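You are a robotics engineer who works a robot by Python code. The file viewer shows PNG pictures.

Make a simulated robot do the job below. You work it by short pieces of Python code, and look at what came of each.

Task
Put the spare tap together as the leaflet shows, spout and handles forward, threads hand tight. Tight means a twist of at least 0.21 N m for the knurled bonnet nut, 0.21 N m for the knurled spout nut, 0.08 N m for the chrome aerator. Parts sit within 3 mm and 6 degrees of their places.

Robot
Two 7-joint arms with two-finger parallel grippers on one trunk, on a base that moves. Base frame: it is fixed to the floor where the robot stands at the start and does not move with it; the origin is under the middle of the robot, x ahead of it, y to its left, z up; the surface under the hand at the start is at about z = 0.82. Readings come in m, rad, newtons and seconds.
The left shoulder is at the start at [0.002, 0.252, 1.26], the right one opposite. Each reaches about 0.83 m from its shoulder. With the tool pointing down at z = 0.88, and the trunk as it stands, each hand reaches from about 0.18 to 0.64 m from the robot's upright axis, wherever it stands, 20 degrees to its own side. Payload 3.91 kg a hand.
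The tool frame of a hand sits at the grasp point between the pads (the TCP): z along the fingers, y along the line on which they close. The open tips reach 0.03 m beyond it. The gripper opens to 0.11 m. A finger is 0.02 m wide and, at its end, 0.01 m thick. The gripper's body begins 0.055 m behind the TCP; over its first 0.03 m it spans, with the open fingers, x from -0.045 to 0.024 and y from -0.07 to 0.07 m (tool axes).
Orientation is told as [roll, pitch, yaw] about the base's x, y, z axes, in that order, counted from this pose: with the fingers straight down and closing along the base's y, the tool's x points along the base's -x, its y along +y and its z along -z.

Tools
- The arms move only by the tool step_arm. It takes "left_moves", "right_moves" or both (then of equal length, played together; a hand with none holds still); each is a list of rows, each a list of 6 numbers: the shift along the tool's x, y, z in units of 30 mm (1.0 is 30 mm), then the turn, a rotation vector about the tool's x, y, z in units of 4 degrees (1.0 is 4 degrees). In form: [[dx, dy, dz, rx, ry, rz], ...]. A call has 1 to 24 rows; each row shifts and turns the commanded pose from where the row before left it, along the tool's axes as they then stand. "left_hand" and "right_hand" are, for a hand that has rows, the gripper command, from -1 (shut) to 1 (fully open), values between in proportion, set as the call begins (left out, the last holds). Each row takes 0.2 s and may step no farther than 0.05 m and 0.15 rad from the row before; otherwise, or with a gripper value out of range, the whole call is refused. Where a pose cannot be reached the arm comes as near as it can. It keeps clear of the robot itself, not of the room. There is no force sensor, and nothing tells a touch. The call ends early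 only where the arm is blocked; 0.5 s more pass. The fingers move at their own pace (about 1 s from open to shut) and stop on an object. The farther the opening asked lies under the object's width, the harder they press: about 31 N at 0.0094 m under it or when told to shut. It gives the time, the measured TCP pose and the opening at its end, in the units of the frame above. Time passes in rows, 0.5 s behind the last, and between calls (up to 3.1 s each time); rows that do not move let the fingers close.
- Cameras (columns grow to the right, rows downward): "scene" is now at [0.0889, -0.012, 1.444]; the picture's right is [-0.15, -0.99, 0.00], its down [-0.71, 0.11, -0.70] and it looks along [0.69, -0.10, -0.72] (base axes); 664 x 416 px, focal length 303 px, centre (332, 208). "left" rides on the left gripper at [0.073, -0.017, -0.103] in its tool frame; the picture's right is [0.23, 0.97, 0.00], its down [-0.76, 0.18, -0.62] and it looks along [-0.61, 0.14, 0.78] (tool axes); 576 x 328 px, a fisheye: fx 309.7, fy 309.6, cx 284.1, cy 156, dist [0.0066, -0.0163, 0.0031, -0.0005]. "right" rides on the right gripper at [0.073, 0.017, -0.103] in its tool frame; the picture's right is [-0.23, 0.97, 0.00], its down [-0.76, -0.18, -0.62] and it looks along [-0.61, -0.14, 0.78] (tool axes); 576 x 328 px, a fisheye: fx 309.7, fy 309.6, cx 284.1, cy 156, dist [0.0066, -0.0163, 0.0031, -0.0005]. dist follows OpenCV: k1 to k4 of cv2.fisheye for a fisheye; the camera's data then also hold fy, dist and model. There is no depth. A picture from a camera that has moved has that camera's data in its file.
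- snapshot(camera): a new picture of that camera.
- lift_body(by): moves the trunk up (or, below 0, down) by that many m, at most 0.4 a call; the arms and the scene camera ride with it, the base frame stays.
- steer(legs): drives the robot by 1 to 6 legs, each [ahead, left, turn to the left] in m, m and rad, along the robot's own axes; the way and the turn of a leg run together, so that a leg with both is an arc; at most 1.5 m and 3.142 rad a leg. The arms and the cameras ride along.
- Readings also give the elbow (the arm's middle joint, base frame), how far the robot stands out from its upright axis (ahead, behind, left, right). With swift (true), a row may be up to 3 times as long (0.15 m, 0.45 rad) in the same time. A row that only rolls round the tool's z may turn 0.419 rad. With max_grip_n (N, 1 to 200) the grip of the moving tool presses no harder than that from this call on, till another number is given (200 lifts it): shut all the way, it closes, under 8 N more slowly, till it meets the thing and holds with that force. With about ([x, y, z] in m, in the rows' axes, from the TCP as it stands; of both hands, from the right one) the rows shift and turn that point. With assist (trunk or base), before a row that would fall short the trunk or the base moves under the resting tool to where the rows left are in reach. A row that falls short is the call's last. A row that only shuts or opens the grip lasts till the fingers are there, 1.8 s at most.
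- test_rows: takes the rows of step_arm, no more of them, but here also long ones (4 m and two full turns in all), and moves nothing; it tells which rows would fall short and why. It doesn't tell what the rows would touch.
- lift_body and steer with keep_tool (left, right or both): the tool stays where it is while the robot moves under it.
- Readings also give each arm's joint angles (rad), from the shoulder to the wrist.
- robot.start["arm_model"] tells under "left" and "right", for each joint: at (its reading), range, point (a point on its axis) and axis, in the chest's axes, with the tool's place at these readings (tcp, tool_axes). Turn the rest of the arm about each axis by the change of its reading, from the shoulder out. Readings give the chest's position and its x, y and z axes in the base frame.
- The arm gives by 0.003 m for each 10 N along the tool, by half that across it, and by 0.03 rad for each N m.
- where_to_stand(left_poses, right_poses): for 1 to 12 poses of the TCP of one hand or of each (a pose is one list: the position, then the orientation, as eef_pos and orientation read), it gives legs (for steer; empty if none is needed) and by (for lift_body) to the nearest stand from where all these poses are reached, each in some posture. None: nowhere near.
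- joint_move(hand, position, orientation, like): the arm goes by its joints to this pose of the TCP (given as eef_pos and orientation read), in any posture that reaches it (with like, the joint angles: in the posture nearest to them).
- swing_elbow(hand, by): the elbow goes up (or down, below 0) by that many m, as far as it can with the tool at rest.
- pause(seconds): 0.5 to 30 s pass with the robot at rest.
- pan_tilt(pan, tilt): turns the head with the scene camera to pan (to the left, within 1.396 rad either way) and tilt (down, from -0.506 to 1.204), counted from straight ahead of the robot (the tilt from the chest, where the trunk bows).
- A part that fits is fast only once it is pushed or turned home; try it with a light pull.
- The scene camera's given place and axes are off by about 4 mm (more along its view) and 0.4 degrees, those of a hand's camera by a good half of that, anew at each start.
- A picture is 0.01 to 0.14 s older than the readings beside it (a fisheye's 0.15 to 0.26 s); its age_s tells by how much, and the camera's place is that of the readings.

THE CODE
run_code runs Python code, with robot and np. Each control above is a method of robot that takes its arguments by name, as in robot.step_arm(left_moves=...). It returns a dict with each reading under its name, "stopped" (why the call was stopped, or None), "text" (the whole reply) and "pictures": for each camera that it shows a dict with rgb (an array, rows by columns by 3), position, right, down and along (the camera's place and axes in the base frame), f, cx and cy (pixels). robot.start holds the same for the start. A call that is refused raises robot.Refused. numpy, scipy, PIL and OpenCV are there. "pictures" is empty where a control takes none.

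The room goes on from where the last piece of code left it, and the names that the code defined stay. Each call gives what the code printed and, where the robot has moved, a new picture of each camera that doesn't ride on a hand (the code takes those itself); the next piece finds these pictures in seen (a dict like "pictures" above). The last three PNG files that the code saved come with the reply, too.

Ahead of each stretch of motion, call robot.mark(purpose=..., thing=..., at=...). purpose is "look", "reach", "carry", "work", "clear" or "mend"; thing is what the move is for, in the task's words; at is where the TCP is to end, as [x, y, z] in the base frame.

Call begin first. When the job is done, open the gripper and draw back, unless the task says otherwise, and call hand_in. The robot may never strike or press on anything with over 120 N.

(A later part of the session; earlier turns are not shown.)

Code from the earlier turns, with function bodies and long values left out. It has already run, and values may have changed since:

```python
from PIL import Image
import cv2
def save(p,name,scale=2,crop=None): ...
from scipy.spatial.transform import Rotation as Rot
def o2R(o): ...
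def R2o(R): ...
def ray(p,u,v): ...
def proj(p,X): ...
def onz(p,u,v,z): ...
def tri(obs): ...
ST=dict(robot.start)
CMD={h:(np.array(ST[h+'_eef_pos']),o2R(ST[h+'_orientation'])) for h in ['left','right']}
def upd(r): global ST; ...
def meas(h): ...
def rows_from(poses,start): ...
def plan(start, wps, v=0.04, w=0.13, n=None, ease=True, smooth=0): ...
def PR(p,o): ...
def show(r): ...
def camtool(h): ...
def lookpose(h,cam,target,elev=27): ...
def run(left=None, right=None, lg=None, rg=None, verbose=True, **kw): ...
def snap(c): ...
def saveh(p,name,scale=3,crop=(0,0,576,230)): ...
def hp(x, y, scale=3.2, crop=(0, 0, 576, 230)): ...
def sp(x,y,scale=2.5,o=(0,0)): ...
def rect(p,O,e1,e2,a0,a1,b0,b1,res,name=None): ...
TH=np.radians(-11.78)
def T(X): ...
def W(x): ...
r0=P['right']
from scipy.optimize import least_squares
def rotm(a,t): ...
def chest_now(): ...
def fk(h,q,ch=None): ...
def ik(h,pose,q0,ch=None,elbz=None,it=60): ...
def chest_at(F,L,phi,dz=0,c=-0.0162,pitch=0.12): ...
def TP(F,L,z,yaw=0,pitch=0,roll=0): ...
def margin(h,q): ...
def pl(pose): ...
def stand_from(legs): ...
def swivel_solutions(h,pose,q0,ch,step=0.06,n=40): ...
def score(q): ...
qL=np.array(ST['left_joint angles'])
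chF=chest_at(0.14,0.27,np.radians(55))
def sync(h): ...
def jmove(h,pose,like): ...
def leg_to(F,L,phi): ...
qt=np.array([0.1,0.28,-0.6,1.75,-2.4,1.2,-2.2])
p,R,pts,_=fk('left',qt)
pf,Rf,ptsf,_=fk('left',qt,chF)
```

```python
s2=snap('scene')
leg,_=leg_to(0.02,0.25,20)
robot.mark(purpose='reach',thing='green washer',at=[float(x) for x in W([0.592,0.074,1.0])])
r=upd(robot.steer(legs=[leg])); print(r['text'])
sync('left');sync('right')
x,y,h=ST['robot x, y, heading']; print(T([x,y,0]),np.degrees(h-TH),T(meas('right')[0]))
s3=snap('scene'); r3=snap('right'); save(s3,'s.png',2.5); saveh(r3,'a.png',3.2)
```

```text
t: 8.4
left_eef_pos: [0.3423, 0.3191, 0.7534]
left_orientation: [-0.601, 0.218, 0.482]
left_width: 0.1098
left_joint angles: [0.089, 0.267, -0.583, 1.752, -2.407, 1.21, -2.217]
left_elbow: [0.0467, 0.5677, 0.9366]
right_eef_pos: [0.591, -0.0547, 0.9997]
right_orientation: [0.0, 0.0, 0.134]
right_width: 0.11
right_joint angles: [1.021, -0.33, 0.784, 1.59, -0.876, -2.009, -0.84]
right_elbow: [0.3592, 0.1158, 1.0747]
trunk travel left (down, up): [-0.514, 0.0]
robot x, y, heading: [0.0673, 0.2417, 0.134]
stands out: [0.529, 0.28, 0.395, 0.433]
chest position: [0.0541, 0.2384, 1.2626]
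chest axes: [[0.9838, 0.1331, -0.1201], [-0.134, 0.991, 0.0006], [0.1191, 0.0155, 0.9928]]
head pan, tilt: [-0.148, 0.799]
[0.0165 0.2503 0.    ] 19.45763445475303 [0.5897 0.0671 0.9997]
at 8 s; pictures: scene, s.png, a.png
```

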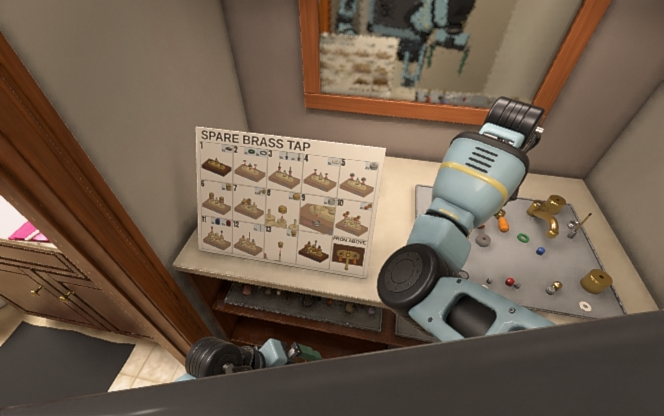

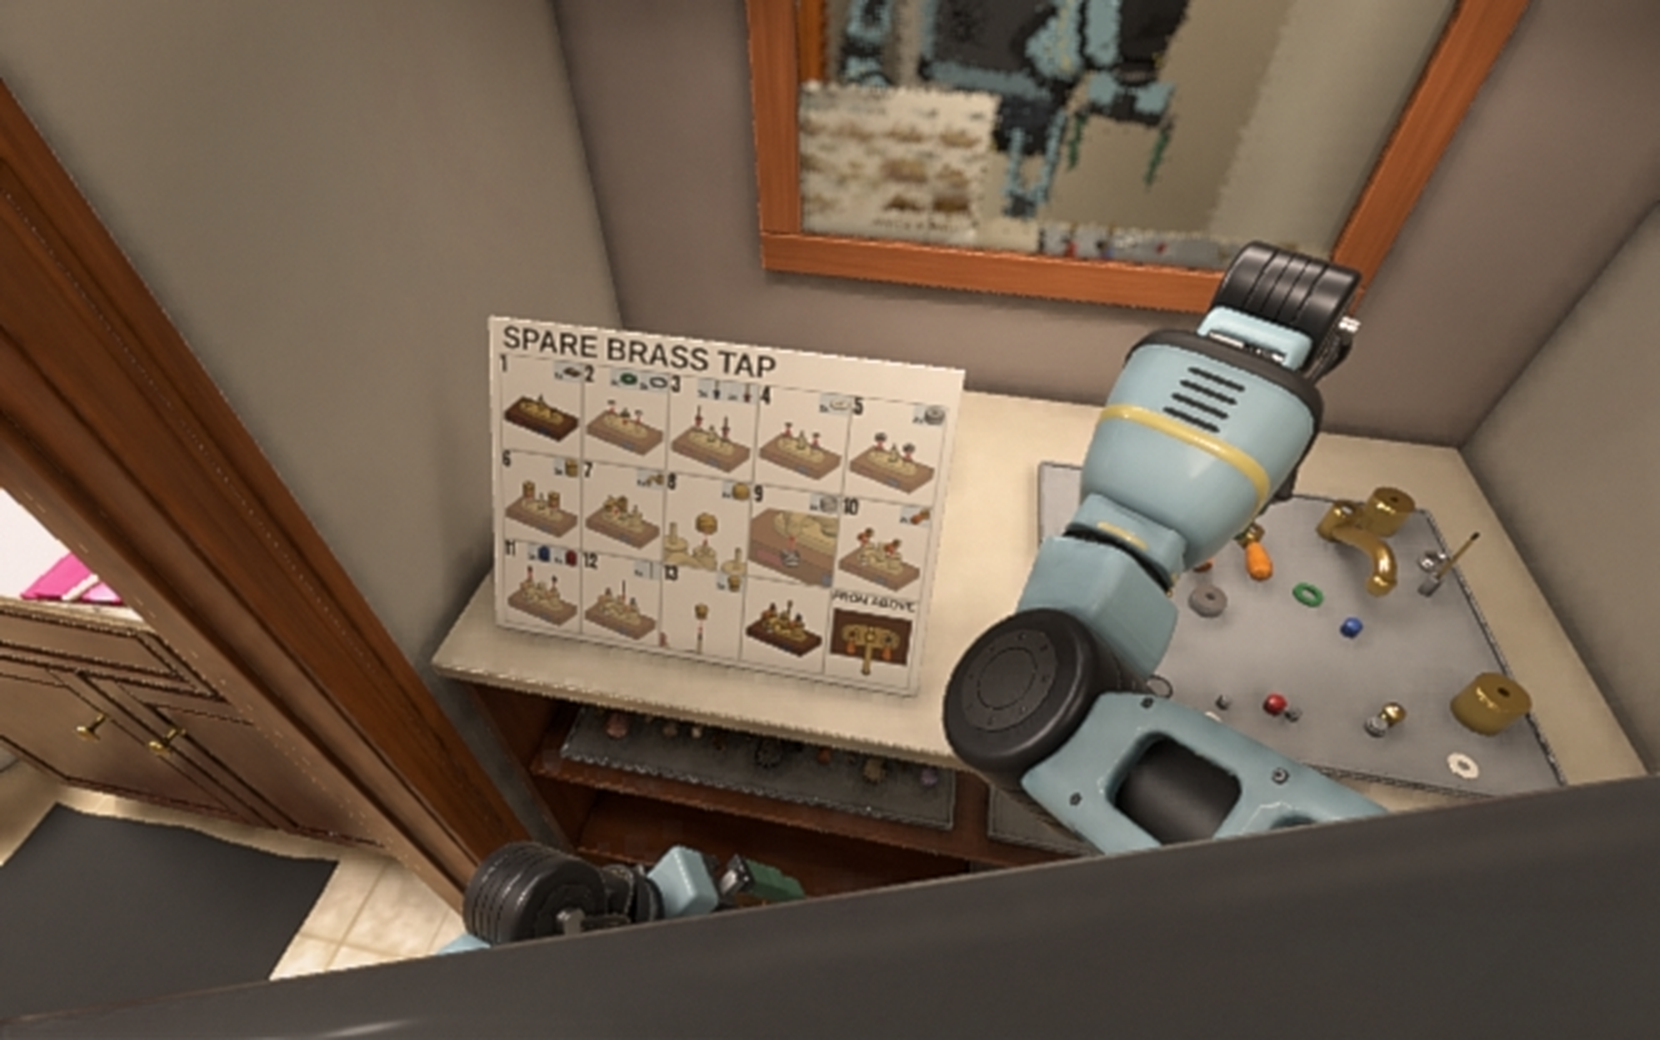

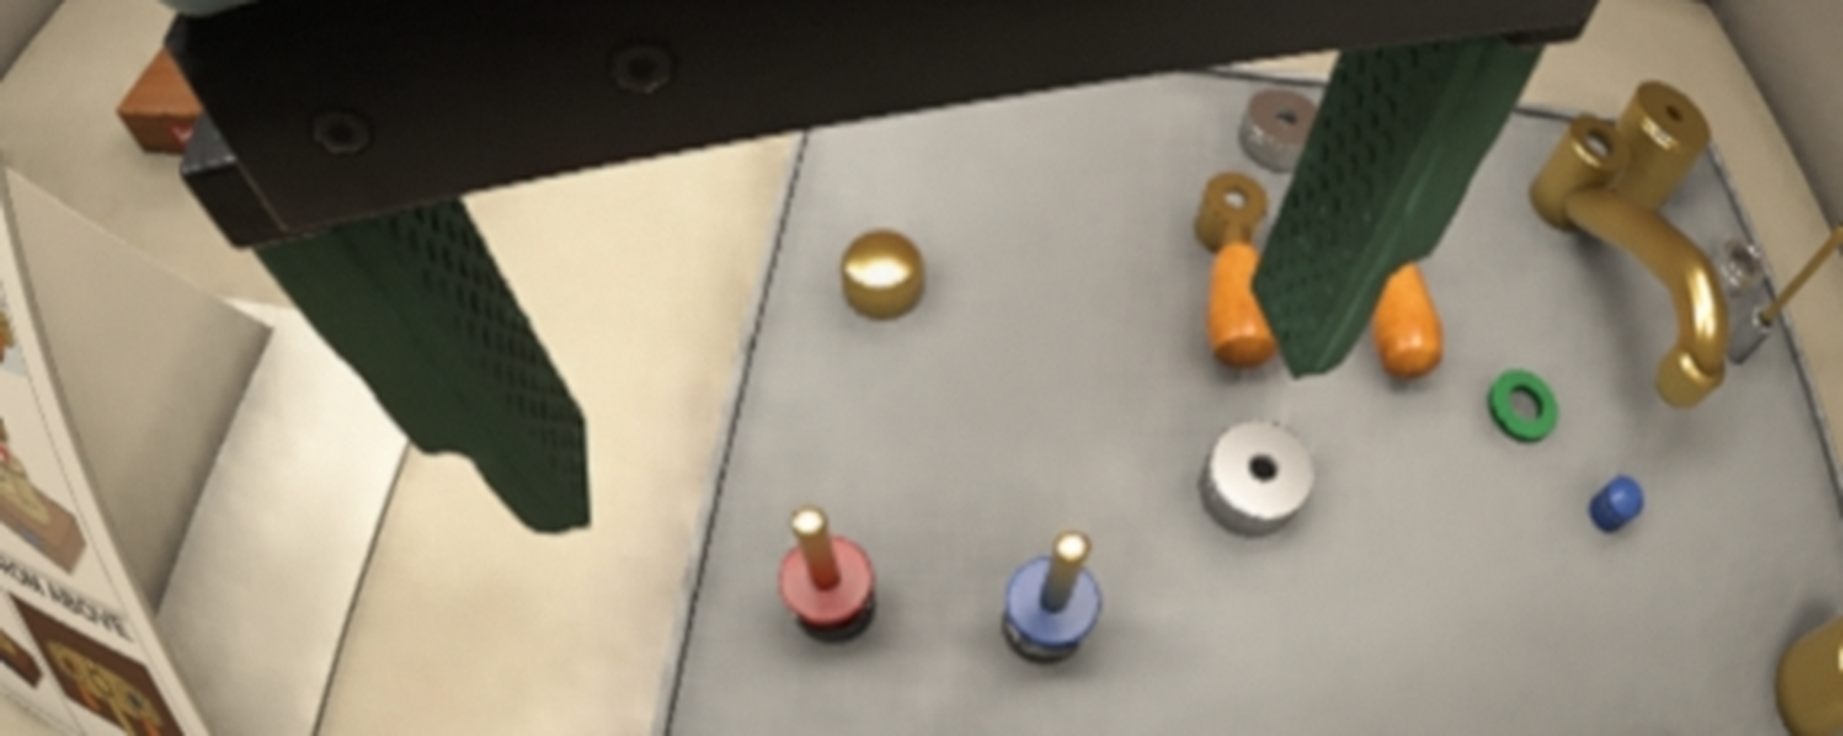

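```python
qR=np.array(ST['right_joint angles'])
pose=TP(0.61,-0.11,1.0,yaw=0)
qt,e=ik('right',pose,[0.95,1.1,-0.7,1.56,1.25,-1.75,0.64],elbz=1.14); print(qt,e)
for f in np.linspace(0,1,7):
    p,R,pts,_=fk('right',qR+(qt-qR)*f); print(T(p),T(pts[3]),T(pts[5]),T(R[:,2]))
q=qt
for f in np.linspace(0,1,6):
    ch=chest_at(0.0165+f*0.1235,0.25+0.02*f,np.radians(19.5+35.5*f))
    q,e=ik('right',pose,q,ch,elbz=1.14-0.06*f); print(np.round(q,2),e,T(fk('right',q,ch)[2][3]))
```

```text
[ 0.7855  1.0614 -0.4472  1.4314  1.1313 -1.7757  0.4294] 3.2694887369716867e-07
[0.5902 0.0681 0.9996] [0.3278 0.1848 1.0769] [0.5903 0.0679 1.1897] [-0.0005  0.001  -1.0001]
[0.6488 0.0277 1.0413] [0.355  0.1186 1.0623] [0.6023 0.0321 1.2256] [ 0.2447 -0.0228 -0.9694]
[0.6838 0.0038 1.0739] [0.3701 0.048  1.0569] [0.609  0.0094 1.2485] [ 0.3935 -0.0291 -0.9189]
[ 0.6968 -0.0102  1.0836] [ 0.3735 -0.0234  1.0618] [ 0.6139 -0.0074  1.2546] [ 0.436  -0.0145 -0.8999]
[ 0.6888 -0.0274  1.0673] [ 0.3659 -0.0925  1.0773] [ 0.6177 -0.0275  1.2436] [ 0.3744  0.0002 -0.9273]
[ 0.6596 -0.0596  1.034 ] [ 0.3486 -0.1563  1.1035] [ 0.6178 -0.0597  1.2195] [ 0.2199  0.0006 -0.9756]
[ 0.61 -0.11  1.  ] [ 0.3229 -0.2116  1.14  ] [ 0.61   -0.11    1.1901] [-0.      0.     -1.0001]
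[ 0.8   1.05 -0.45  1.42  1.13 -1.78  0.42] 3.8306202184183176e-07 [ 0.3221 -0.2093  1.14  ]
[ 0.2   1.14  0.14  1.65  1.15 -1.81  0.48] 1.1963091419967334e-06 [ 0.3298 -0.2236  1.128 ]
[-0.36  1.04  0.73  1.83  1.15 -1.85  0.48] 1.7370097652204662e-06 [ 0.333  -0.2243  1.116 ]
[-0.65  0.84  1.08  1.97  1.15 -1.89  0.45] 1.6782174302926681e-07 [ 0.3319 -0.2124  1.104 ]
[-0.78  0.59  1.29  2.08  1.14 -1.94  0.36] 1.1547969949815312e-07 [ 0.3279 -0.1881  1.092 ]
[-0.82  0.35  1.47  2.14  1.12 -1.98  0.24] 2.4824846393761845e-06 [ 0.3247 -0.152   1.08  ]
at 8 s; pictures: none, as the robot has not moved
```

```python
robot.mark(purpose='reach',thing='green washer',at=[float(x) for x in pose[0]])
r=jmove('right',pose,qt)
r4=snap('right'); s4=snap('scene')
leg,_=leg_to(0.138,0.265,54)
print(leg)
r=upd(robot.steer(legs=[leg],keep_tool='right')); print(r['text'])
sync('left');sync('right')
x,y,h=ST['robot x, y, heading']; print(T([x,y,0]),np.degrees(h-TH),T(meas('right')[0]),T(ST['right_elbow']))
s5=snap('scene'); r5=snap('right'); save(s4,'s.png',2.5); saveh(r4,'a.png',3.2); saveh(r5,'b.png',3.2)
```

```text
t 12.2 None right T [ 0.6092 -0.1099  0.9999] err mm [-0.8  0.3 -0.1] q [ 0.78   1.051 -0.436  1.424  1.117 -1.784  0.422] elbT [ 0.3246 -0.2081  1.1389] [0.484, 0.28, 0.395, 0.613]
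[0.10747083926724696, -0.06215256614365427, 0.6028780101920059]
t: 14.2
left_eef_pos: [0.3522, 0.3421, 0.7535]
left_orientation: [-0.601, 0.219, 0.598]
left_width: 0.1098
left_joint angles: [0.087, 0.267, -0.583, 1.747, -2.405, 1.208, -2.218]
left_elbow: [0.0299, 0.552, 0.9319]
right_eef_pos: [0.5772, -0.2307, 0.9997]
right_orientation: [-0.001, -0.002, -0.204]
right_width: 0.11
right_joint angles: [0.311, 1.368, -0.208, 1.651, 1.37, -1.574, 0.572]
right_elbow: [0.2782, -0.3125, 1.1961]
trunk travel left (down, up): [-0.515, -0.001]
robot x, y, heading: [0.0907, 0.2298, 0.251]
stands out: [0.401, 0.28, 0.395, 0.648]
chest position: [0.0768, 0.2283, 1.2624]
chest axes: [[0.9624, 0.2456, -0.1164], [-0.2472, 0.969, 0.0002], [0.1129, 0.0286, 0.9932]]
head pan, tilt: [-0.147, 0.799]
cut short: leg 1
[0.0419 0.2435 0.    ] 26.16124065778366 [ 0.6121 -0.108   0.9997] [ 0.3361 -0.2491  1.1961]
at 14 s; pictures: scene, s.png, a.png, b.png
```

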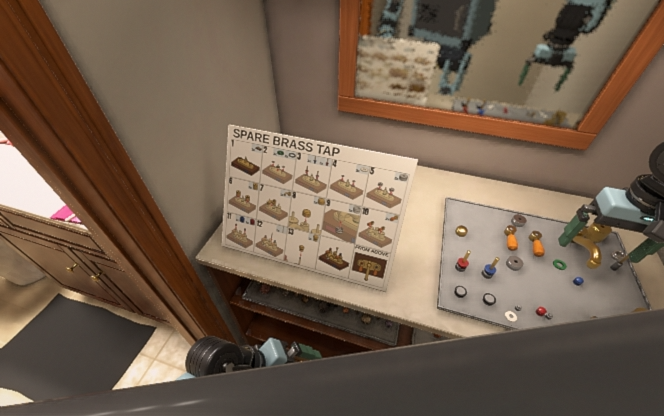

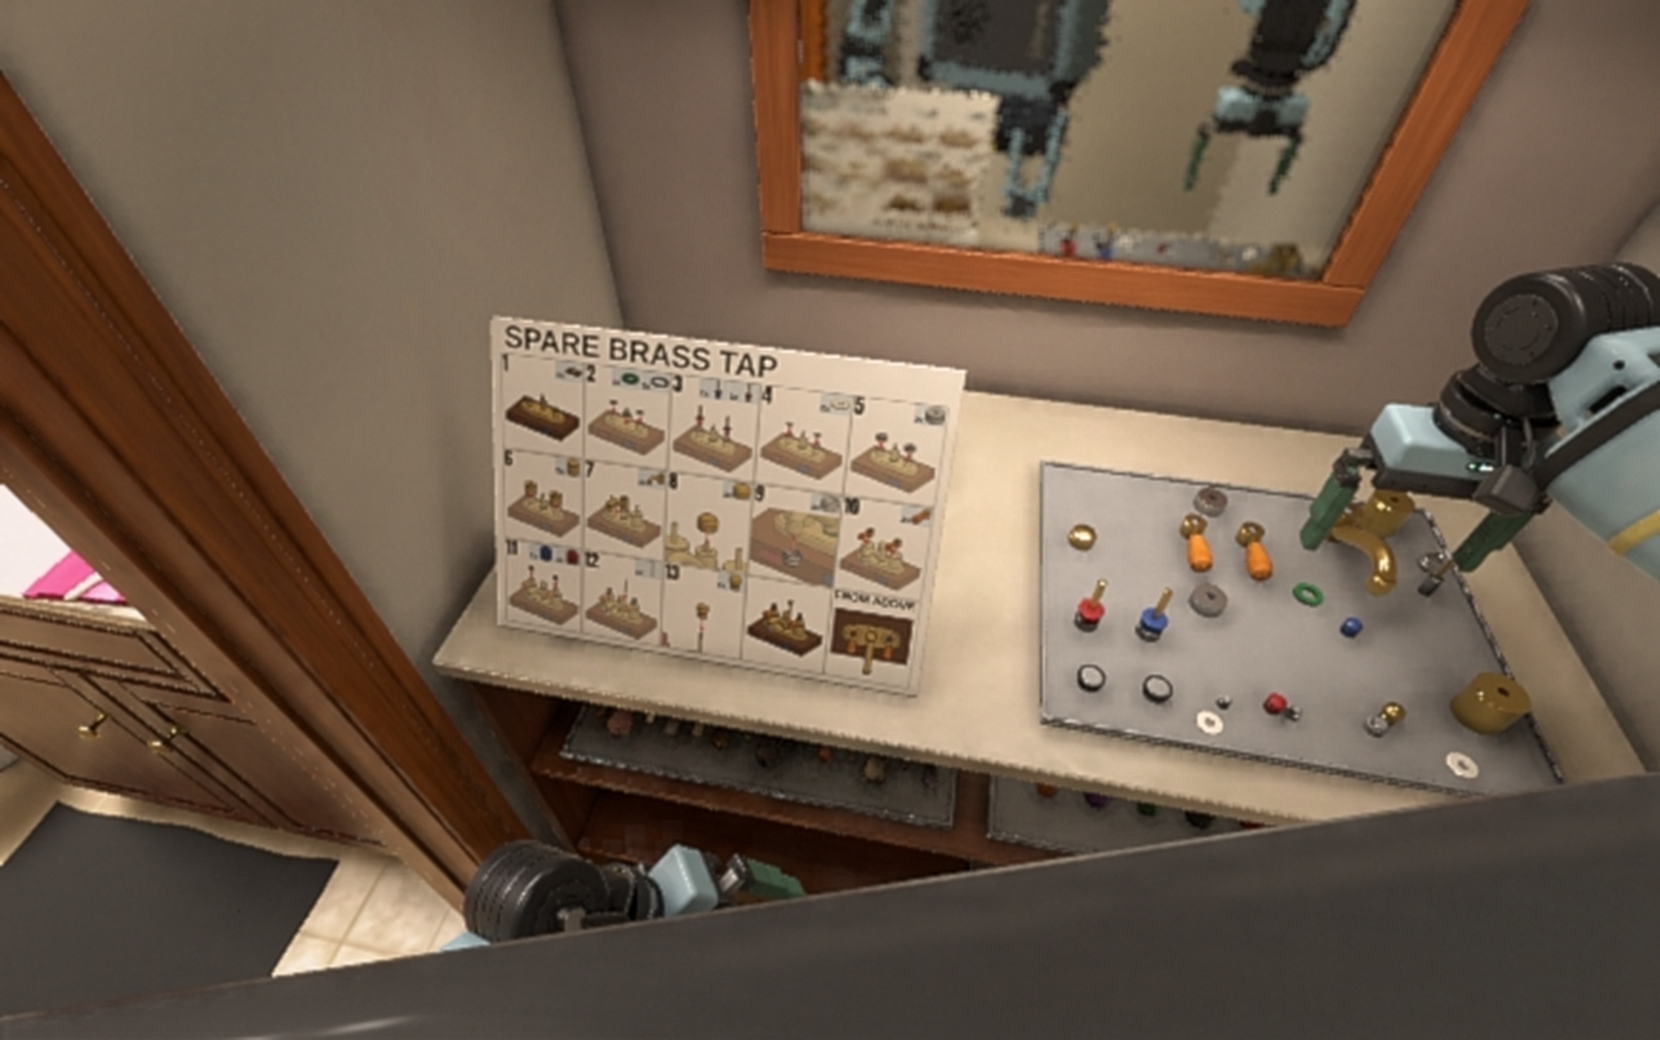

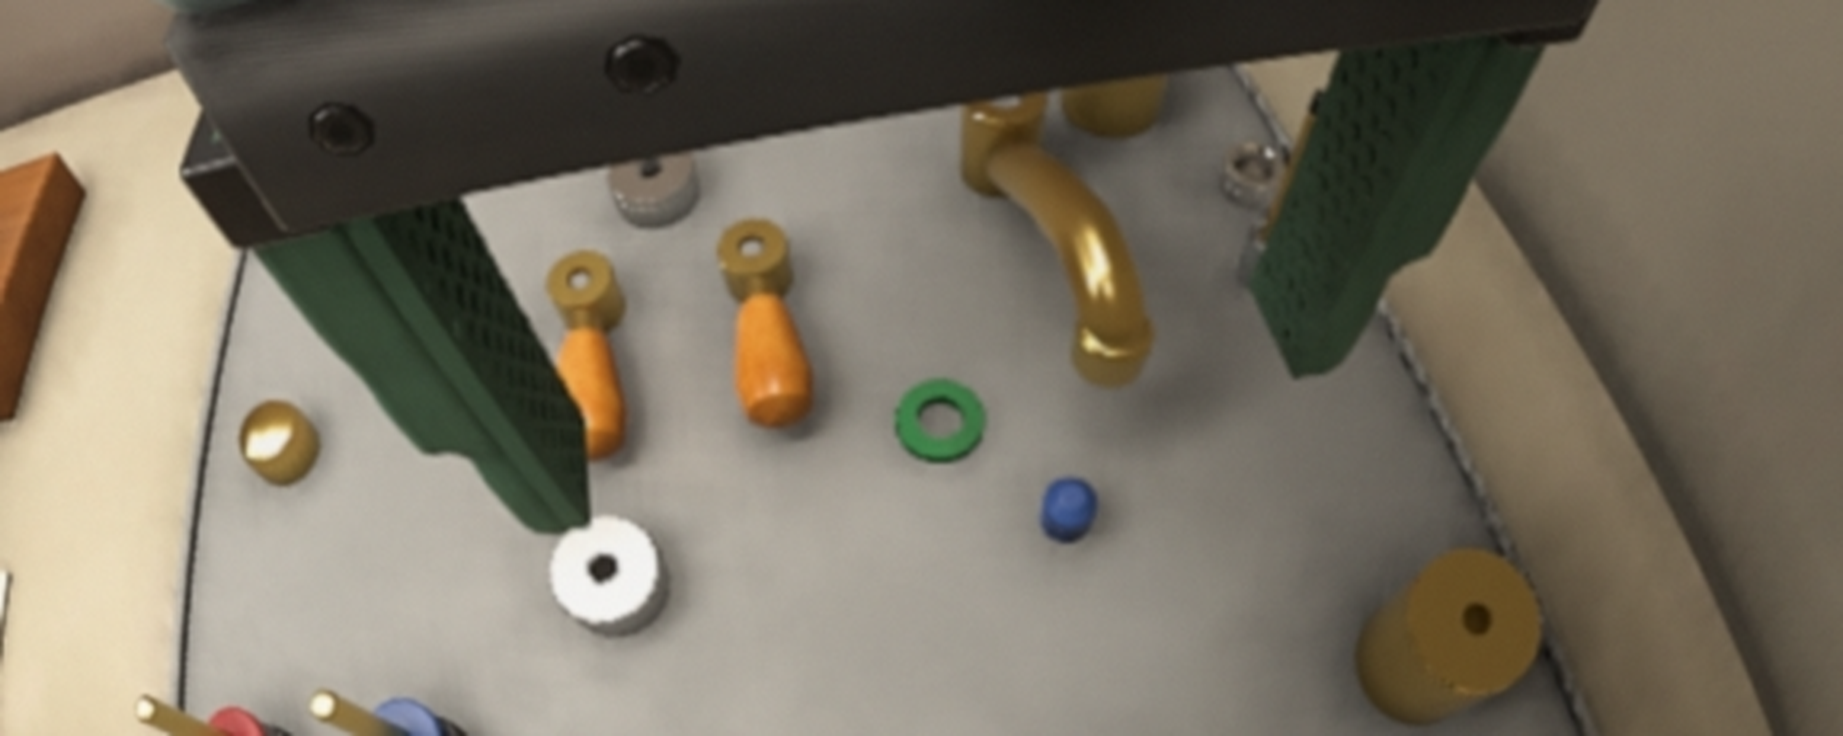

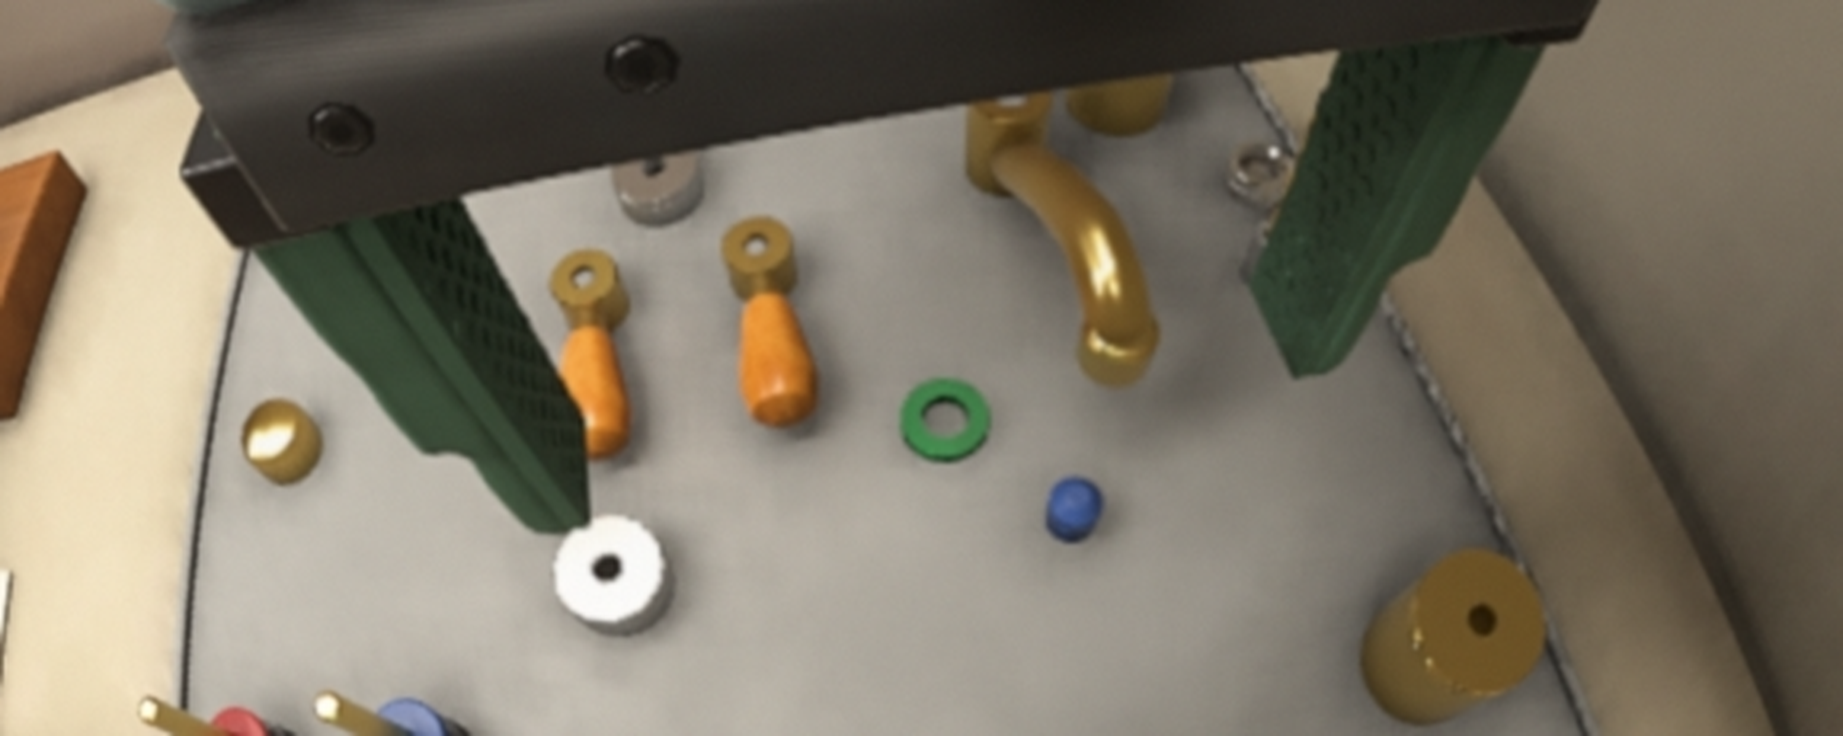

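```python
from scipy.ndimage import map_coordinates, gaussian_filter
def crop_at(p,X,half=30,scale=8,marks=None,rot=True):
    u,v=proj(p,X); u0=int(round(u))-half; v0=int(round(v))-half
    im=Image.fromarray(p['rgb']).crop((u0,v0,u0+2*half,v0+2*half)).resize((2*half*scale,2*half*scale),Image.BICUBIC)
    a=np.array(im)
    for m,col in (marks or []):
        uv=(proj(p,m).reshape(-1,2)-[u0,v0]+0.5)*scale-0.5
        for x,y in uv:
            if np.isfinite(x) and abs(x)<1e4 and abs(y)<1e4: cv2.circle(a,(int(round(x)),int(round(y))),1,col,-1)
    if rot and p.get('model')=='fisheye': a=a[::-1,::-1]
    return a
def montage(ims,name,cols=3):
    h=max(i.shape[0] for i in ims); w=max(i.shape[1] for i in ims); rows=int(np.ceil(len(ims)/cols)); cols=min(cols,len(ims))
    M=np.zeros((rows*h,cols*w,3),np.uint8)
    for k,i in enumerate(ims): M[(k//cols)*h:(k//cols)*h+i.shape[0],(k%cols)*w:(k%cols)*w+i.shape[1]]=i
    Image.fromarray(M).save(name)
def circ(c,r,n=48,a0=0,a1=360):
    a=np.radians(np.linspace(a0,a1,n,endpoint=False)); return np.asarray(c)+r*np.stack([np.cos(a),np.sin(a),0*a],1)
def blob(p,X,fn,half=25):
    u,v=proj(p,X); u0=max(int(u)-half,0); v0=max(int(v)-half,0)
    a=p['rgb'][v0:v0+2*half,u0:u0+2*half].astype(float); return a,u0,v0
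g0=W([0.6834,-0.126,0.829])
montage([crop_at(p,g0,24,10,[(circ(g0,0.0125),(255,0,0))]) for p in (r0,r3,r4,r5)],'a.png',4)
```

```text
at 14 s; pictures: a.png
```

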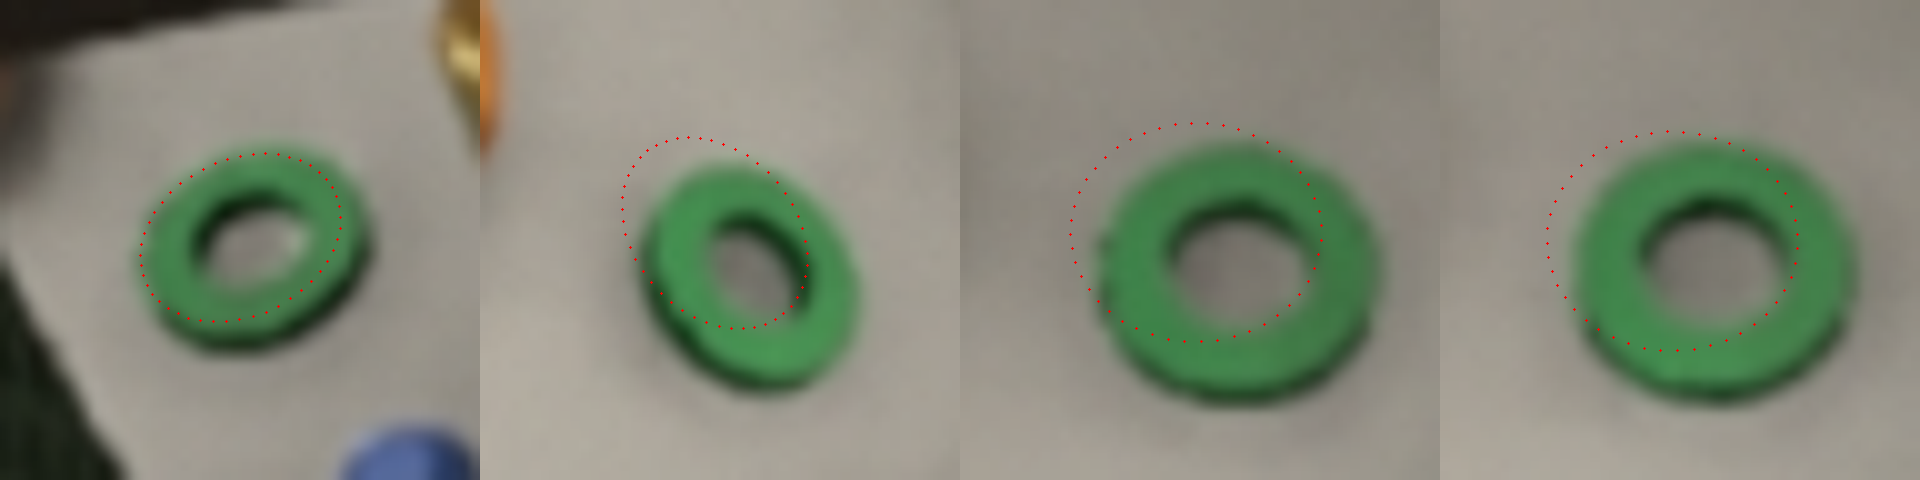

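```python
def camR(p): 
    M=np.stack([p['right'],p['down'],p['along']],1).astype(float); U,_,Vt=np.linalg.svd(M); return U@Vt
for p in (r4,r5): print(T(p['position']),p['age_s'])
r=robot.snapshot(camera='right'); print(r['text']); p=r['pictures']['right']; print(T(p['position']), np.abs(p['rgb'].astype(int)-r5['rgb']).mean())
for p,pos,o in [(r0,[0.4767,-0.3626,0.9995],[0.001,0.001,0.001]),(r3,[0.591,-0.0547,0.9997],[0,0,0.134]),(r5,ST['right_eef_pos'],ST['right_orientation'])]:
    R=o2R(o); print(R.T@(p['position']-np.array(pos)), (R.T@camR(p)).T.ravel())
print(fk('right',ST['right_joint angles'])[0],ST['right_eef_pos'])
import os; print(os.listdir('.'))
```

```text
[ 0.5379 -0.0926  1.1015] 0.248
[ 0.5389 -0.0928  1.1015] 0.219
taken
[ 0.5389 -0.0928  1.1015] 3.437454127145438
[ 0.0717  0.0179 -0.1022] [-0.2292  0.9734 -0.0002 -0.7599 -0.1791 -0.6248 -0.6082 -0.1431  0.7808]
[ 0.0725  0.0183 -0.1011] [-0.2266  0.974   0.0011 -0.7626 -0.1767 -0.6223 -0.6059 -0.1418  0.7828]
[ 0.073   0.0152 -0.102 ] [-0.226   0.9741 -0.0004 -0.7624 -0.1772 -0.6224 -0.6064 -0.1403  0.7827]
[ 0.5779 -0.2314  0.9999] [0.5772, -0.2307, 0.9997]
['l1.png', 'now.json', '.link', 'r1.png', '.new', 'a.png', '.mark', 's.png', 'scene.png', '.shown', 's1.png', 'printed.txt', 'left.png', 'pics', 'b.png', 'right.png']
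at 14 s; pictures: none, as the robot has not moved
```

```python
EXS=[]
def shot(c='right',n=6):
    acc=0
    for i in range(n):
        p=snap(c); acc=acc+p['rgb'].astype(float)
    p=dict(p); p['rgbf']=acc/n; p['rgb']=np.clip(acc/n+0.5,0,255).astype(np.uint8)
    if c=='right':
        pos,R=meas('right'); p['tcp_read']=(pos,R); p['w']=ST['right_width']; p['q']=np.array(ST['right_joint angles'])
        p['pos0']=np.array(p['position']); p['R0']=camR(p)
        e=(R.T@(p['pos0']-pos),R.T@p['R0'])
        if not EXS or np.abs(EXS[-1][0]-e[0]).max()>1e-6: EXS.append(e)
    return p
for p,pos,o in [(r0,[0.4767,-0.3626,0.9995],[0.001,0.001,0.001]),(r3,[0.591,-0.0547,0.9997],[0,0,0.134])]:
    R=o2R(o); EXS.append((R.T@(p['position']-np.array(pos)), R.T@camR(p)))
for p in (r0,r3,r4,r5): p['pos0']=np.array(p['position']); p['R0']=camR(p); p['rgbf']=p['rgb'].astype(float); p['w']=0.11
r5=shot()
E_p=np.array([0.0728,0.017,-0.1027]); E_R=Rot.from_matrix([e[1] for e in EXS]).mean().as_matrix(); print(E_R.T)
def hand(p):
    R=p['R0']@E_R.T; return p['pos0']-R@E_p,R
def tool_pts(p,pts):
    t,R=hand(p); return t+np.asarray(pts,float)@R.T
def seg(a,b,n=20): return np.linspace(a,b,n)
def finger_marks(p):
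    w=p['w']/2; out=[]
    for s in (1,-1):
        out.append(np.r_[seg([-.01,s*w,.03],[.01,s*w,.03],21),seg([.01,s*w,-.02],[.01,s*w,.03],11),seg([-.01,s*w,-.02],[-.01,s*w,.03],11),seg([0,s*w,.03],[0,s*(w+.01),.03],11)])
    return tool_pts(p,np.concatenate(out))
montage([crop_at(r5,tool_pts(r5,[0,s*0.055,0.012]),48,9,[(finger_marks(r5),(255,0,0))]) for s in (1,-1)],'a.png')
```

```text
[[-0.2273  0.9738  0.0002]
 [-0.7616 -0.1776 -0.6232]
 [-0.6068 -0.1418  0.7821]]
at 14 s; pictures: a.png
```

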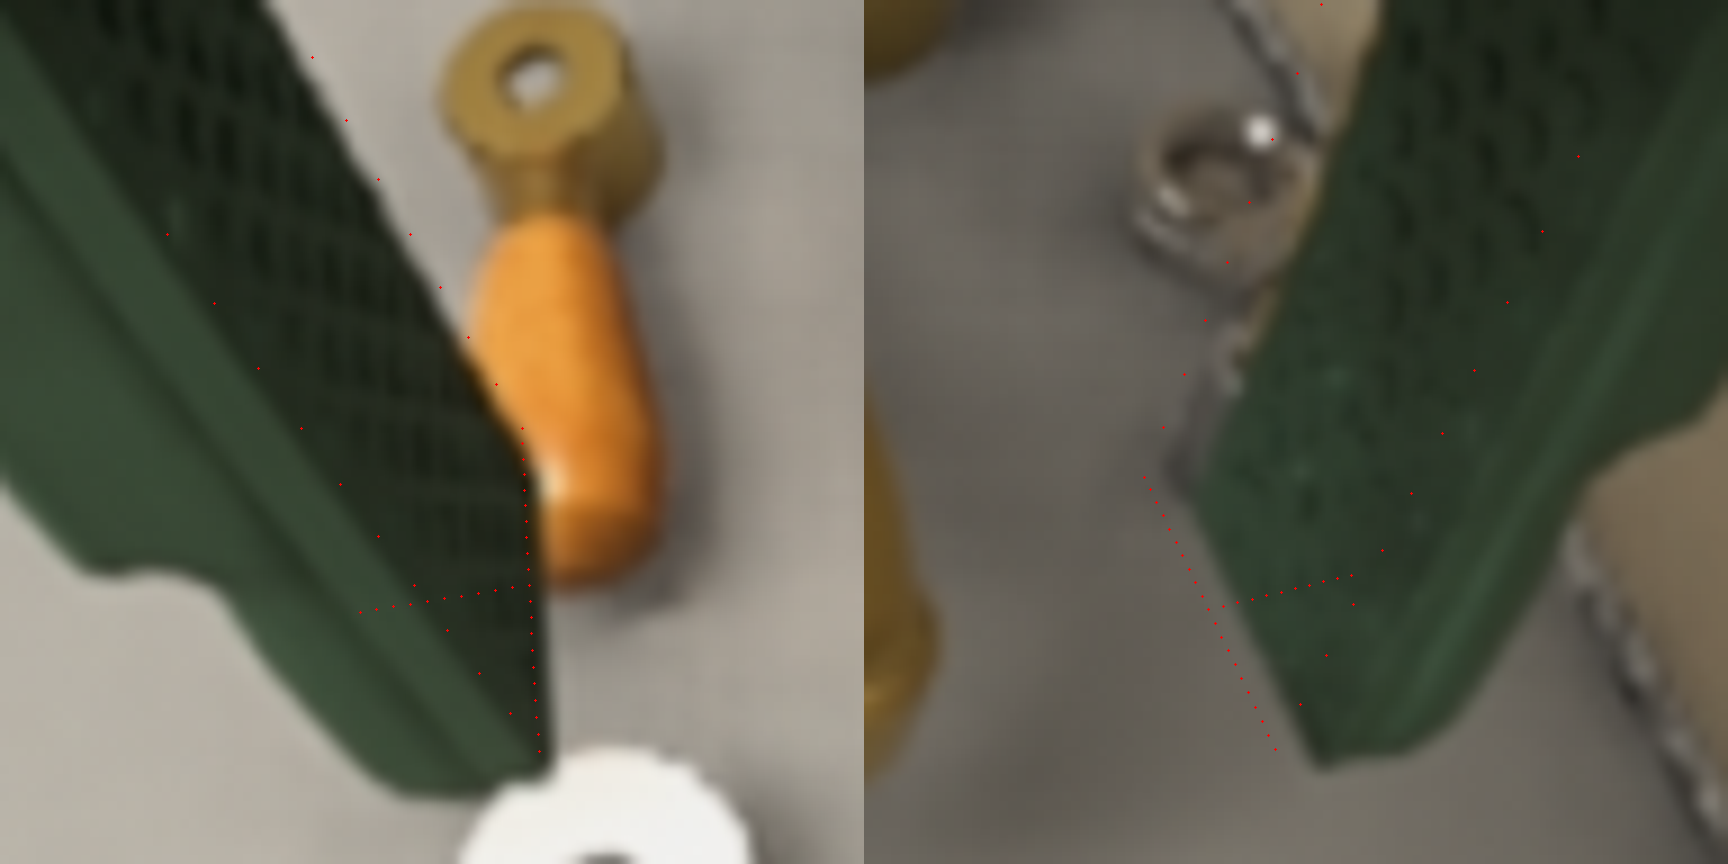

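```python
CAL=np.zeros(6)  # camera offset in tool axes (m), rotation (rad)
def cal(p,c=None):
    c=CAL if c is None else c
    t,R=hand(p); q={k:p[k] for k in ('f','cx','cy','fy','dist','model','rgb','rgbf','pos0','R0','w')}
    q['position']=p['pos0']+R@c[:3]; Rc=R@Rot.from_rotvec(c[3:6]).as_matrix()@E_R
    q['right'],q['down'],q['along']=Rc.T
    return q
def grads(p):
    if 'gx' not in p:
        g=p['rgbf']**0.8*3
        p['gx']=gaussian_filter(g,(0.6,0.6,0),order=(0,1,0)); p['gy']=gaussian_filter(g,(0.6,0.6,0),order=(1,0,0))
    return p['gx'],p['gy']
def gnorm(p,uv,n):
    gx,gy=grads(p); s=0
    for k in range(3):
        s=s+(map_coordinates(gx[...,k],[uv[...,1],uv[...,0]],order=1)*n[...,0]+map_coordinates(gy[...,k],[uv[...,1],uv[...,0]],order=1)*n[...,1])**2
    return np.sqrt(s)
def ring(c,r,a): return np.asarray(c)+r*np.stack([np.cos(a),np.sin(a),0*a],-1)
def ringuv(q,c,r,a):
    uv=proj(q,ring(c,r,a)); t=proj(q,ring(c,r,a+0.01))-uv; t/=np.linalg.norm(t,axis=-1,keepdims=True)
    n=np.stack([t[:,1],-t[:,0]],1); n*=np.sign(((uv-proj(q,c))*n).sum(1))[:,None]
    return uv,n
def arcs(q,c,spec=None,n=60):
    # angles counted from the side facing the camera
    d=q['position']-c; a0=np.arctan2(d[1],d[0]); a=np.arange(n)*360/n
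    if spec: a=a[np.any([((a-lo)%360)<=(hi-lo) for lo,hi in spec],0)]
    return a0+np.radians(a)
def edges(p,c,r,spec=None,coarse=0,search=1.5,n=60):
    q=cal(p); a=arcs(q,c,spec,n); uv,nn=ringuv(q,c,r,a)
    if coarse:
        S=np.stack(np.meshgrid(*[np.arange(-coarse,coarse+.1,.5)]*2),-1).reshape(-1,2)
        sc=np.sqrt(gnorm(p,uv[None]+S[:,None],nn[None])).mean(1); uv=uv+S[sc.argmax()]
    ds=np.arange(-search,search+.01,.25); g=gnorm(p,uv[:,None]+ds[None,:,None]*nn[:,None],nn[:,None]); g=gaussian_filter(g,(0,1.2),mode='nearest')
    i=g.argmax(1); ok=(i>0)&(i<len(ds)-1); i=np.clip(i,1,len(ds)-2); k=np.arange(len(i))
    y0,y1,y2=g[k,i-1],g[k,i],g[k,i+1]; d=ds[i]+0.25*0.5*(y0-y2)/np.minimum(y0-2*y1+y2,-1e-9)
    ok&=y1>2.0
    return dict(p=p,a=a[ok],uv=(uv+d[:,None]*nn)[ok],n=nn[ok],N=len(a))
def eres(e,c,r,cv=None):
    q=cal(e['p'],cv); return ((proj(q,ring(c,r,e['a']))-e['uv'])*e['n']).sum(1)
def h32(x,y): return hp(x,y,3.2)
def h33(x,y): return hp(x,y,3.3)
obs=dict(
 green=[(r0,*h33(588,255)),(r3,*h32(1524,404)),(r4,*h32(940,417)),(r5,*h32(945,417))],
 bon1=[(r3,*h32(1263,467)),(r4,*h32(602,568)),(r5,*h32(607,567))],
 bon2=[(r3,*h32(1288,117)),(r4,*h32(650,168)),(r5,*h32(655,166))],
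 slA=[(r0,*h33(918,528)),(r4,*h32(1477,619)),(r5,*h32(1482,619))],
 h1=[(r3,*h32(1234,197)),(r4,*h32(579,277)),(r5,*h32(583,275))],
 bstem=[(r0,*h33(64,345)),(r3,*h32(1072,546)),(r4,*h32(323,704)),(r5,*h32(327,705))],
 rstem=[(r3,*h32(808,521)),(r4,*h32(145,709)),(r5,*h32(149,709))],
 bcap=[(r0,*h33(641,332)),(r3,*h32(1626,490)),(r4,*h32(1072,496)),(r5,*h32(1076,495))],
)
for k,v in obs.items():
    X,e=tri(v); print(k,T(X),e)
```

```text
green [ 0.6783 -0.1289  0.8315] [array([ 0.3, -1.5]), array([-0.3,  1.2]), array([0.1, 0.6]), array([-0. , -0.2])]
bon1 [ 0.644  -0.0237  0.8428] [array([-0. ,  0.6]), array([-0.1,  0.3]), array([ 0. , -0.9])]
bon2 [ 0.7926 -0.0479  0.8434] [array([-0.1,  0.2]), array([0. , 0.5]), array([ 0.1, -0.8])]
slA [ 0.563  -0.2459  0.8686] [array([ 0.7, -1.4]), array([-0. ,  1.4]), array([-0.3,  0.1])]
h1 [ 0.747  -0.0212  0.8449] [array([-0.1,  0.4]), array([0.1, 0.4]), array([-0.1, -0.9])]
bstem [0.5976 0.0375 0.8915] [array([ 0.4, -1.1]), array([-0.3,  1.9]), array([-0.1,  0.3]), array([-0.1, -0.4])]
rstem [0.597  0.0975 0.8904] [array([0.1, 1.1]), array([-0.2, -0.1]), array([-0.1, -0.9])]
bcap [ 0.6395 -0.158   0.8416] [array([ 0.3, -1.3]), array([-0.4,  0.7]), array([0.3, 1. ]), array([-0.1, -0.3])]
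at 14 s; pictures: none, as the robot has not moved
```

```python
def uncrop(p,X,x,y,half,scale):
    u,v=proj(p,X); u0=int(round(u))-half; v0=int(round(v))-half; S=2*half*scale
    if p.get('model')=='fisheye': x=S-1-x; y=S-1-y
    return u0+(x+0.5)/scale-0.5, v0+(y+0.5)/scale-0.5
FING=[]
for s,xs,(x,y) in [(1,1,(556,778)),(1,-1,(535,462)),(-1,-1,(331,498)),(-1,1,(456,773))]:
    FING.append((r5,s,xs,uncrop(r5,tool_pts(r5,[0,s*0.055,0.012]),x,y,48,9)))
def ba_points(obs,verbose=True):
    keys=list(obs); x0=np.r_[CAL,0.03,0.01,np.concatenate([tri(obs[k])[0] for k in keys])]
    def res(x):
        c=x[:6]; o=[c[:3]/0.002,c[3:]/0.004,[(x[6]-0.03)/0.001,(x[7]-0.01)/0.0005]]
        for i,k in enumerate(keys):
            for p,u,v in obs[k]: o.append((proj(cal(p,c),x[8+3*i:11+3*i])-[u,v])/0.5)
        for p,s,xs,uv in FING: o.append((proj(cal(p,c),tool_pts(p,[xs*x[7],s*p['w']/2,x[6]]))-uv)/0.6)
        return np.concatenate(o)
    so=least_squares(res,x0,x_scale=0.001); x=so.x
    print('cal mm',x[:3]*1000,'deg',np.degrees(x[3:6]),'tip',x[6:8]); print(np.round(so.fun,1))
    return x[:6],{k:x[8+3*i:11+3*i] for i,k in enumerate(keys)}
CAL,LM=ba_points(obs)
for k in LM: print(k,T(LM[k]))
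print('rodtop',T(tri([(s3,*sp(1477,533)),(cal(r4),*h32(1317,98))])[0]))
print('outlet',T(tri([(cal(r3),*h32(1683,392)),(cal(r4),*h32(1108,368)),(cal(r0),*h33(690,218))])[0]))
print('hub',T(tri([(cal(r3),*h32(1598,143)),(s4,*sp(1338,512)),(s2,*sp(1014,442))])[0]))
print('h2tip',T(tri([(cal(r3),*h32(1410,358)),(cal(r4),*h32(775,405))])[0]))
```

```text
cal mm [-3.5689  1.3721  1.0208] deg [ 0.1932  0.3011 -0.3171] tip [0.0297 0.0097]
[-1.8  0.7  0.5  0.8  1.3 -1.4 -0.3 -0.6 -0.4 -0.9 -0.8  0.4  0.5  1.   0.4 -0.8 -0.  -0.1 -0.1  1.3  0.1 -1.2  0.  -0.8  0.1  1.6  0.1 -0.9  0.2
 -0.6  0.2  1.6 -0.2 -0.9 -0.  -0.5  0.3  1.5 -0.2 -1.1 -0.2 -0.5 -0.1  1.3  0.1  0.1  0.  -1.2  0.   0.8 -0.1  0.3 -0.1 -1.2 -0.5 -0.4 -0.9 -0.5
  1.   1.6  0.1 -1.1  0.3  0.5 -0.5  1.4  0.5 -1.3 -0.2 -0.4]
green [ 0.6806 -0.1275  0.8296]
bon1 [ 0.6465 -0.0223  0.84  ]
bon2 [ 0.7964 -0.0458  0.8396]
slA [ 0.5657 -0.2448  0.868 ]
h1 [ 0.7503 -0.0192  0.8413]
bstem [0.5995 0.0393 0.8886]
rstem [0.5989 0.0995 0.8875]
bcap [ 0.6419 -0.1567  0.8403]
rodtop [ 0.6947 -0.2286  0.9325]
outlet [ 0.6677 -0.1733  0.8634]
hub [ 0.7771 -0.1632  0.8711]
h2tip [ 0.6906 -0.0787  0.8376]
at 14 s; pictures: none, as the robot has not moved
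```

```python
def gw(w): return float(np.clip(w/0.055-1,-1,1))
def go(wps,g=None,v=0.04,w=0.13,n=None,test=True,hold=0,**kw):
    ps=plan(CMD['right'],wps,v,w,n); ps=ps+[ps[-1]]*hold
    if test:
        t=robot.test_rows(right_moves=rows_from(ps[:24],CMD['right']))['text']
        if 'every row' not in t: print('TEST:',t); raise RuntimeError('not in reach')
    r=run(right=ps,rg=None if g is None else gw(g),verbose=False,**kw)
    p,R=meas('right'); print('t',r['t'],'T',T(p),'w',r['right_width'],'q',np.round(r['right_joint angles'],2),'elbT',np.round(T(r['right_elbow']),3))
    return r
def tshow(p):
    t,R=hand(p); c=CMD['right']
    o=np.degrees(R2o(R)); o[2]-=np.degrees(TH)
    print('hand T',T(t),'rpy',np.round(o,2),'vs cmd mm',np.round(T(t-c[0])*1000,1),'deg',np.round(np.degrees(T(Rot.from_matrix(R@c[1].T).as_rotvec())),2))
CMD['right']=hand(r5)
tg=TP(0.6806,-0.1275,0.905,yaw=-95)
robot.mark(purpose='reach',thing='green washer',at=[float(x) for x in W([0.6806,-0.1275,0.855])])
go([TP(0.66,-0.122,0.96,yaw=-70),tg],g=0.044)
r6=shot(); tshow(r6); saveh(r6,'a.png',3.2)
```

```text
t 18.0 T [ 0.6799 -0.1264  0.9055] w 0.0445 q [ 0.58  0.99 -0.26  1.16  1.   -1.59  1.9 ] elbT [ 0.375 -0.178  1.105]
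hand T [ 0.6797 -0.1254  0.904 ] rpy [ -0.05   0.14 -94.91] vs cmd mm [-0.9  2.1 -1. ] deg [0.15 0.04 0.09]
at 18 s; pictures: scene, a.png
```

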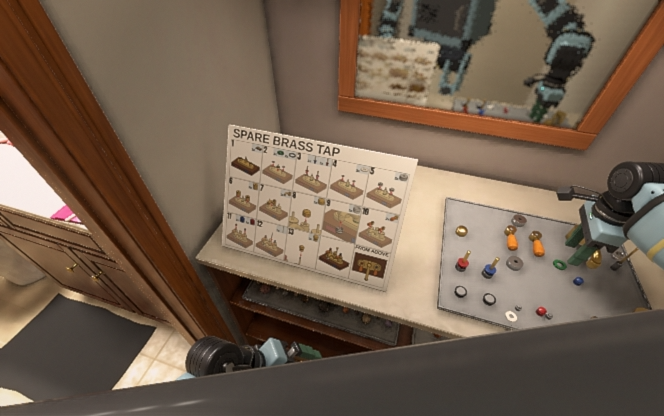

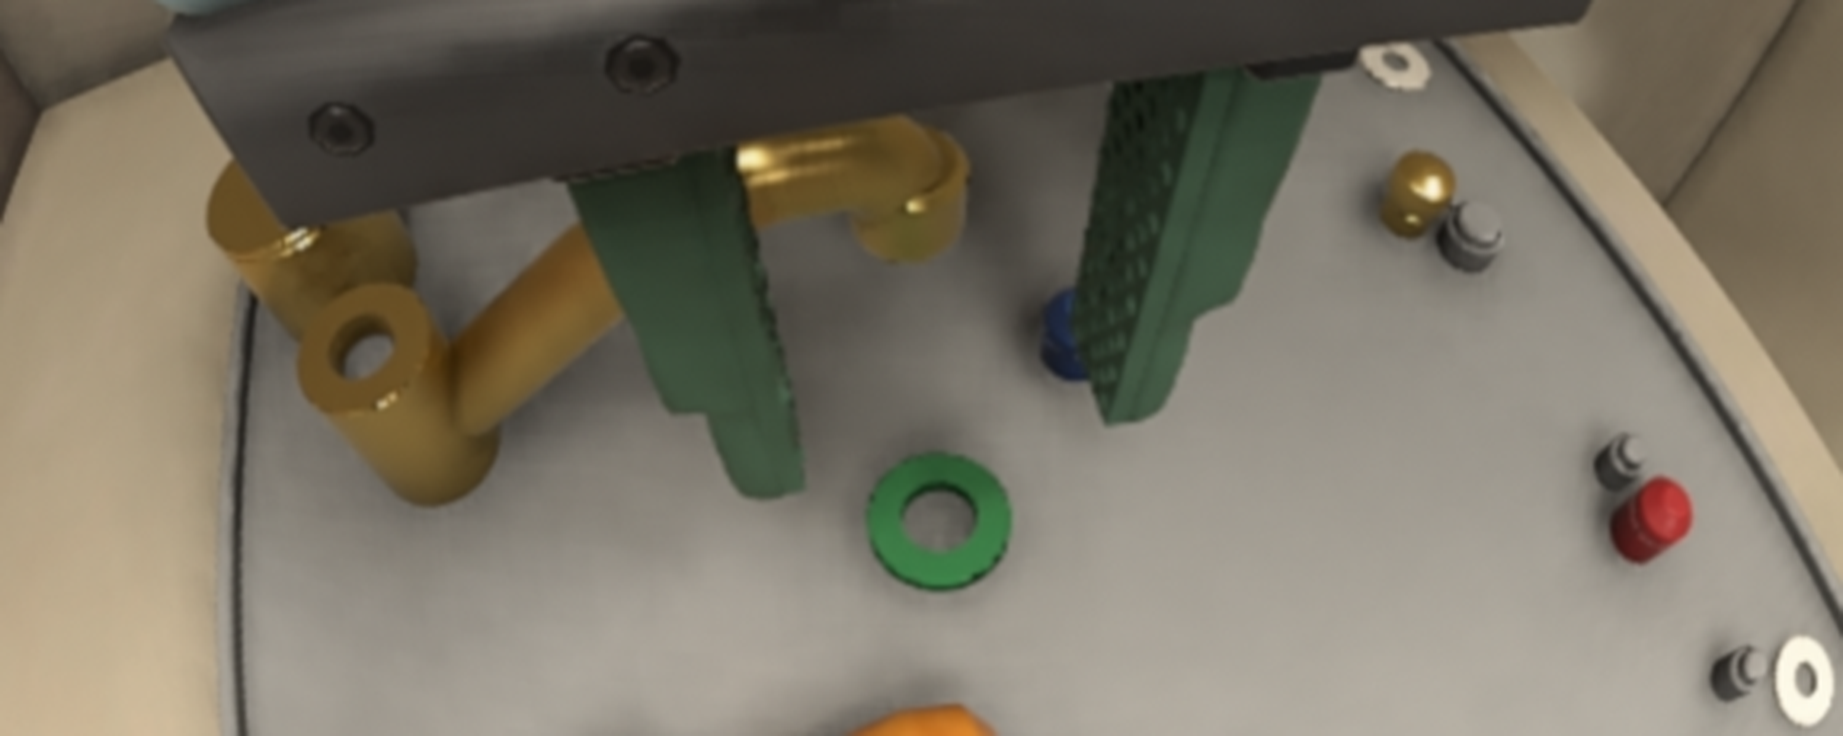

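```python
obs['green'].append((r6,*h32(939,518)))
obs['white1']=[(r0,*h33(181,692)),(r6,*h32(1804,680))]
obs['rcap']=[(r0,*h33(313,625)),(r6,*h32(1668,506))]
obs['peg1']=[(r0,*h33(216,630)),(r6,*h32(1752,664))]
obs['peg2']=[(r0,*h33(360,654)),(r6,*h32(1632,449))]
obs['peg3']=[(r0,*h33(573,675)),(r6,*h32(1478,218))]
obs['hub']=[(r3,*h32(1596,141)),(r6,*h32(364,346))]
FING+= [(r6,1,1,h32(805,489)),(r6,-1,1,h32(1108,425)),(r6,-1,-1,h32(1073,318))]
CAL,LM=ba_points(obs)
for k in LM: print(k,T(LM[k]))
g0=LM['green']
montage([crop_at(cal(p),g0,30,8,[(circ(g0,0.0137),(255,0,0)),(circ(g0,0.0072),(255,0,0)),(circ(g0-[0,0,.004],0.0137),(0,0,255))]) for p in (r0,r3,r5,r6)],'a.png',4)
```

```text
cal mm [-4.1247  0.9548  1.3856] deg [ 0.0154  0.4522 -0.408 ] tip [0.0296 0.0096]
[-2.1  0.5  0.7  0.1  2.  -1.8 -0.4 -0.7  0.  -1.2  0.4  0.1  1.9  0.1  1.8 -1.6  1.5  2.5  0.   0.  -0.1  1.2  0.1 -1.2  0.  -0.3  0.   1.4  0.1
 -1.1  0.1 -0.3  0.2  1.4 -0.2 -1.1  0.  -0.1  0.3  1.3 -0.2 -1.3 -0.5 -0.2 -0.1  1.3  0.1 -0.   0.1 -1.3  0.   0.9 -0.1  0.3 -0.1 -1.3 -0.7 -0.1
 -1.2 -0.5  1.2  1.4  0.3 -1.2 -0.8  0.1 -0.6 -0.2  0.2 -0.1  0.2  0.1  0.2 -0.   0.1  0.  -0.7  0.2 -0.6 -0.2  0.  -0.   0.   0.  -0.8  0.   0.
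 -0.3  0.5  0.9 -0.3  1.9 -1.  -0.4 -1.7  0.3 -2.7  0.3  0.6 -1.1  1.9 -2. ]
green [ 0.6806 -0.1262  0.828 ]
bon1 [ 0.6464 -0.0217  0.8393]
bon2 [ 0.7964 -0.045   0.8383]
slA [ 0.5658 -0.2444  0.8671]
h1 [ 0.7501 -0.0184  0.8403]
bstem [0.5993 0.0397 0.8884]
rstem [0.5985 0.0998 0.8877]
bcap [ 0.6418 -0.1561  0.8393]
white1 [ 0.508  -0.0063  0.8271]
rcap [ 0.5361 -0.0644  0.84  ]
peg1 [ 0.5298 -0.0214  0.8343]
peg2 [ 0.5311 -0.0805  0.8345]
peg3 [ 0.5325 -0.1498  0.8354]
hub [ 0.7766 -0.1679  0.8673]
at 18 s; pictures: a.png
```

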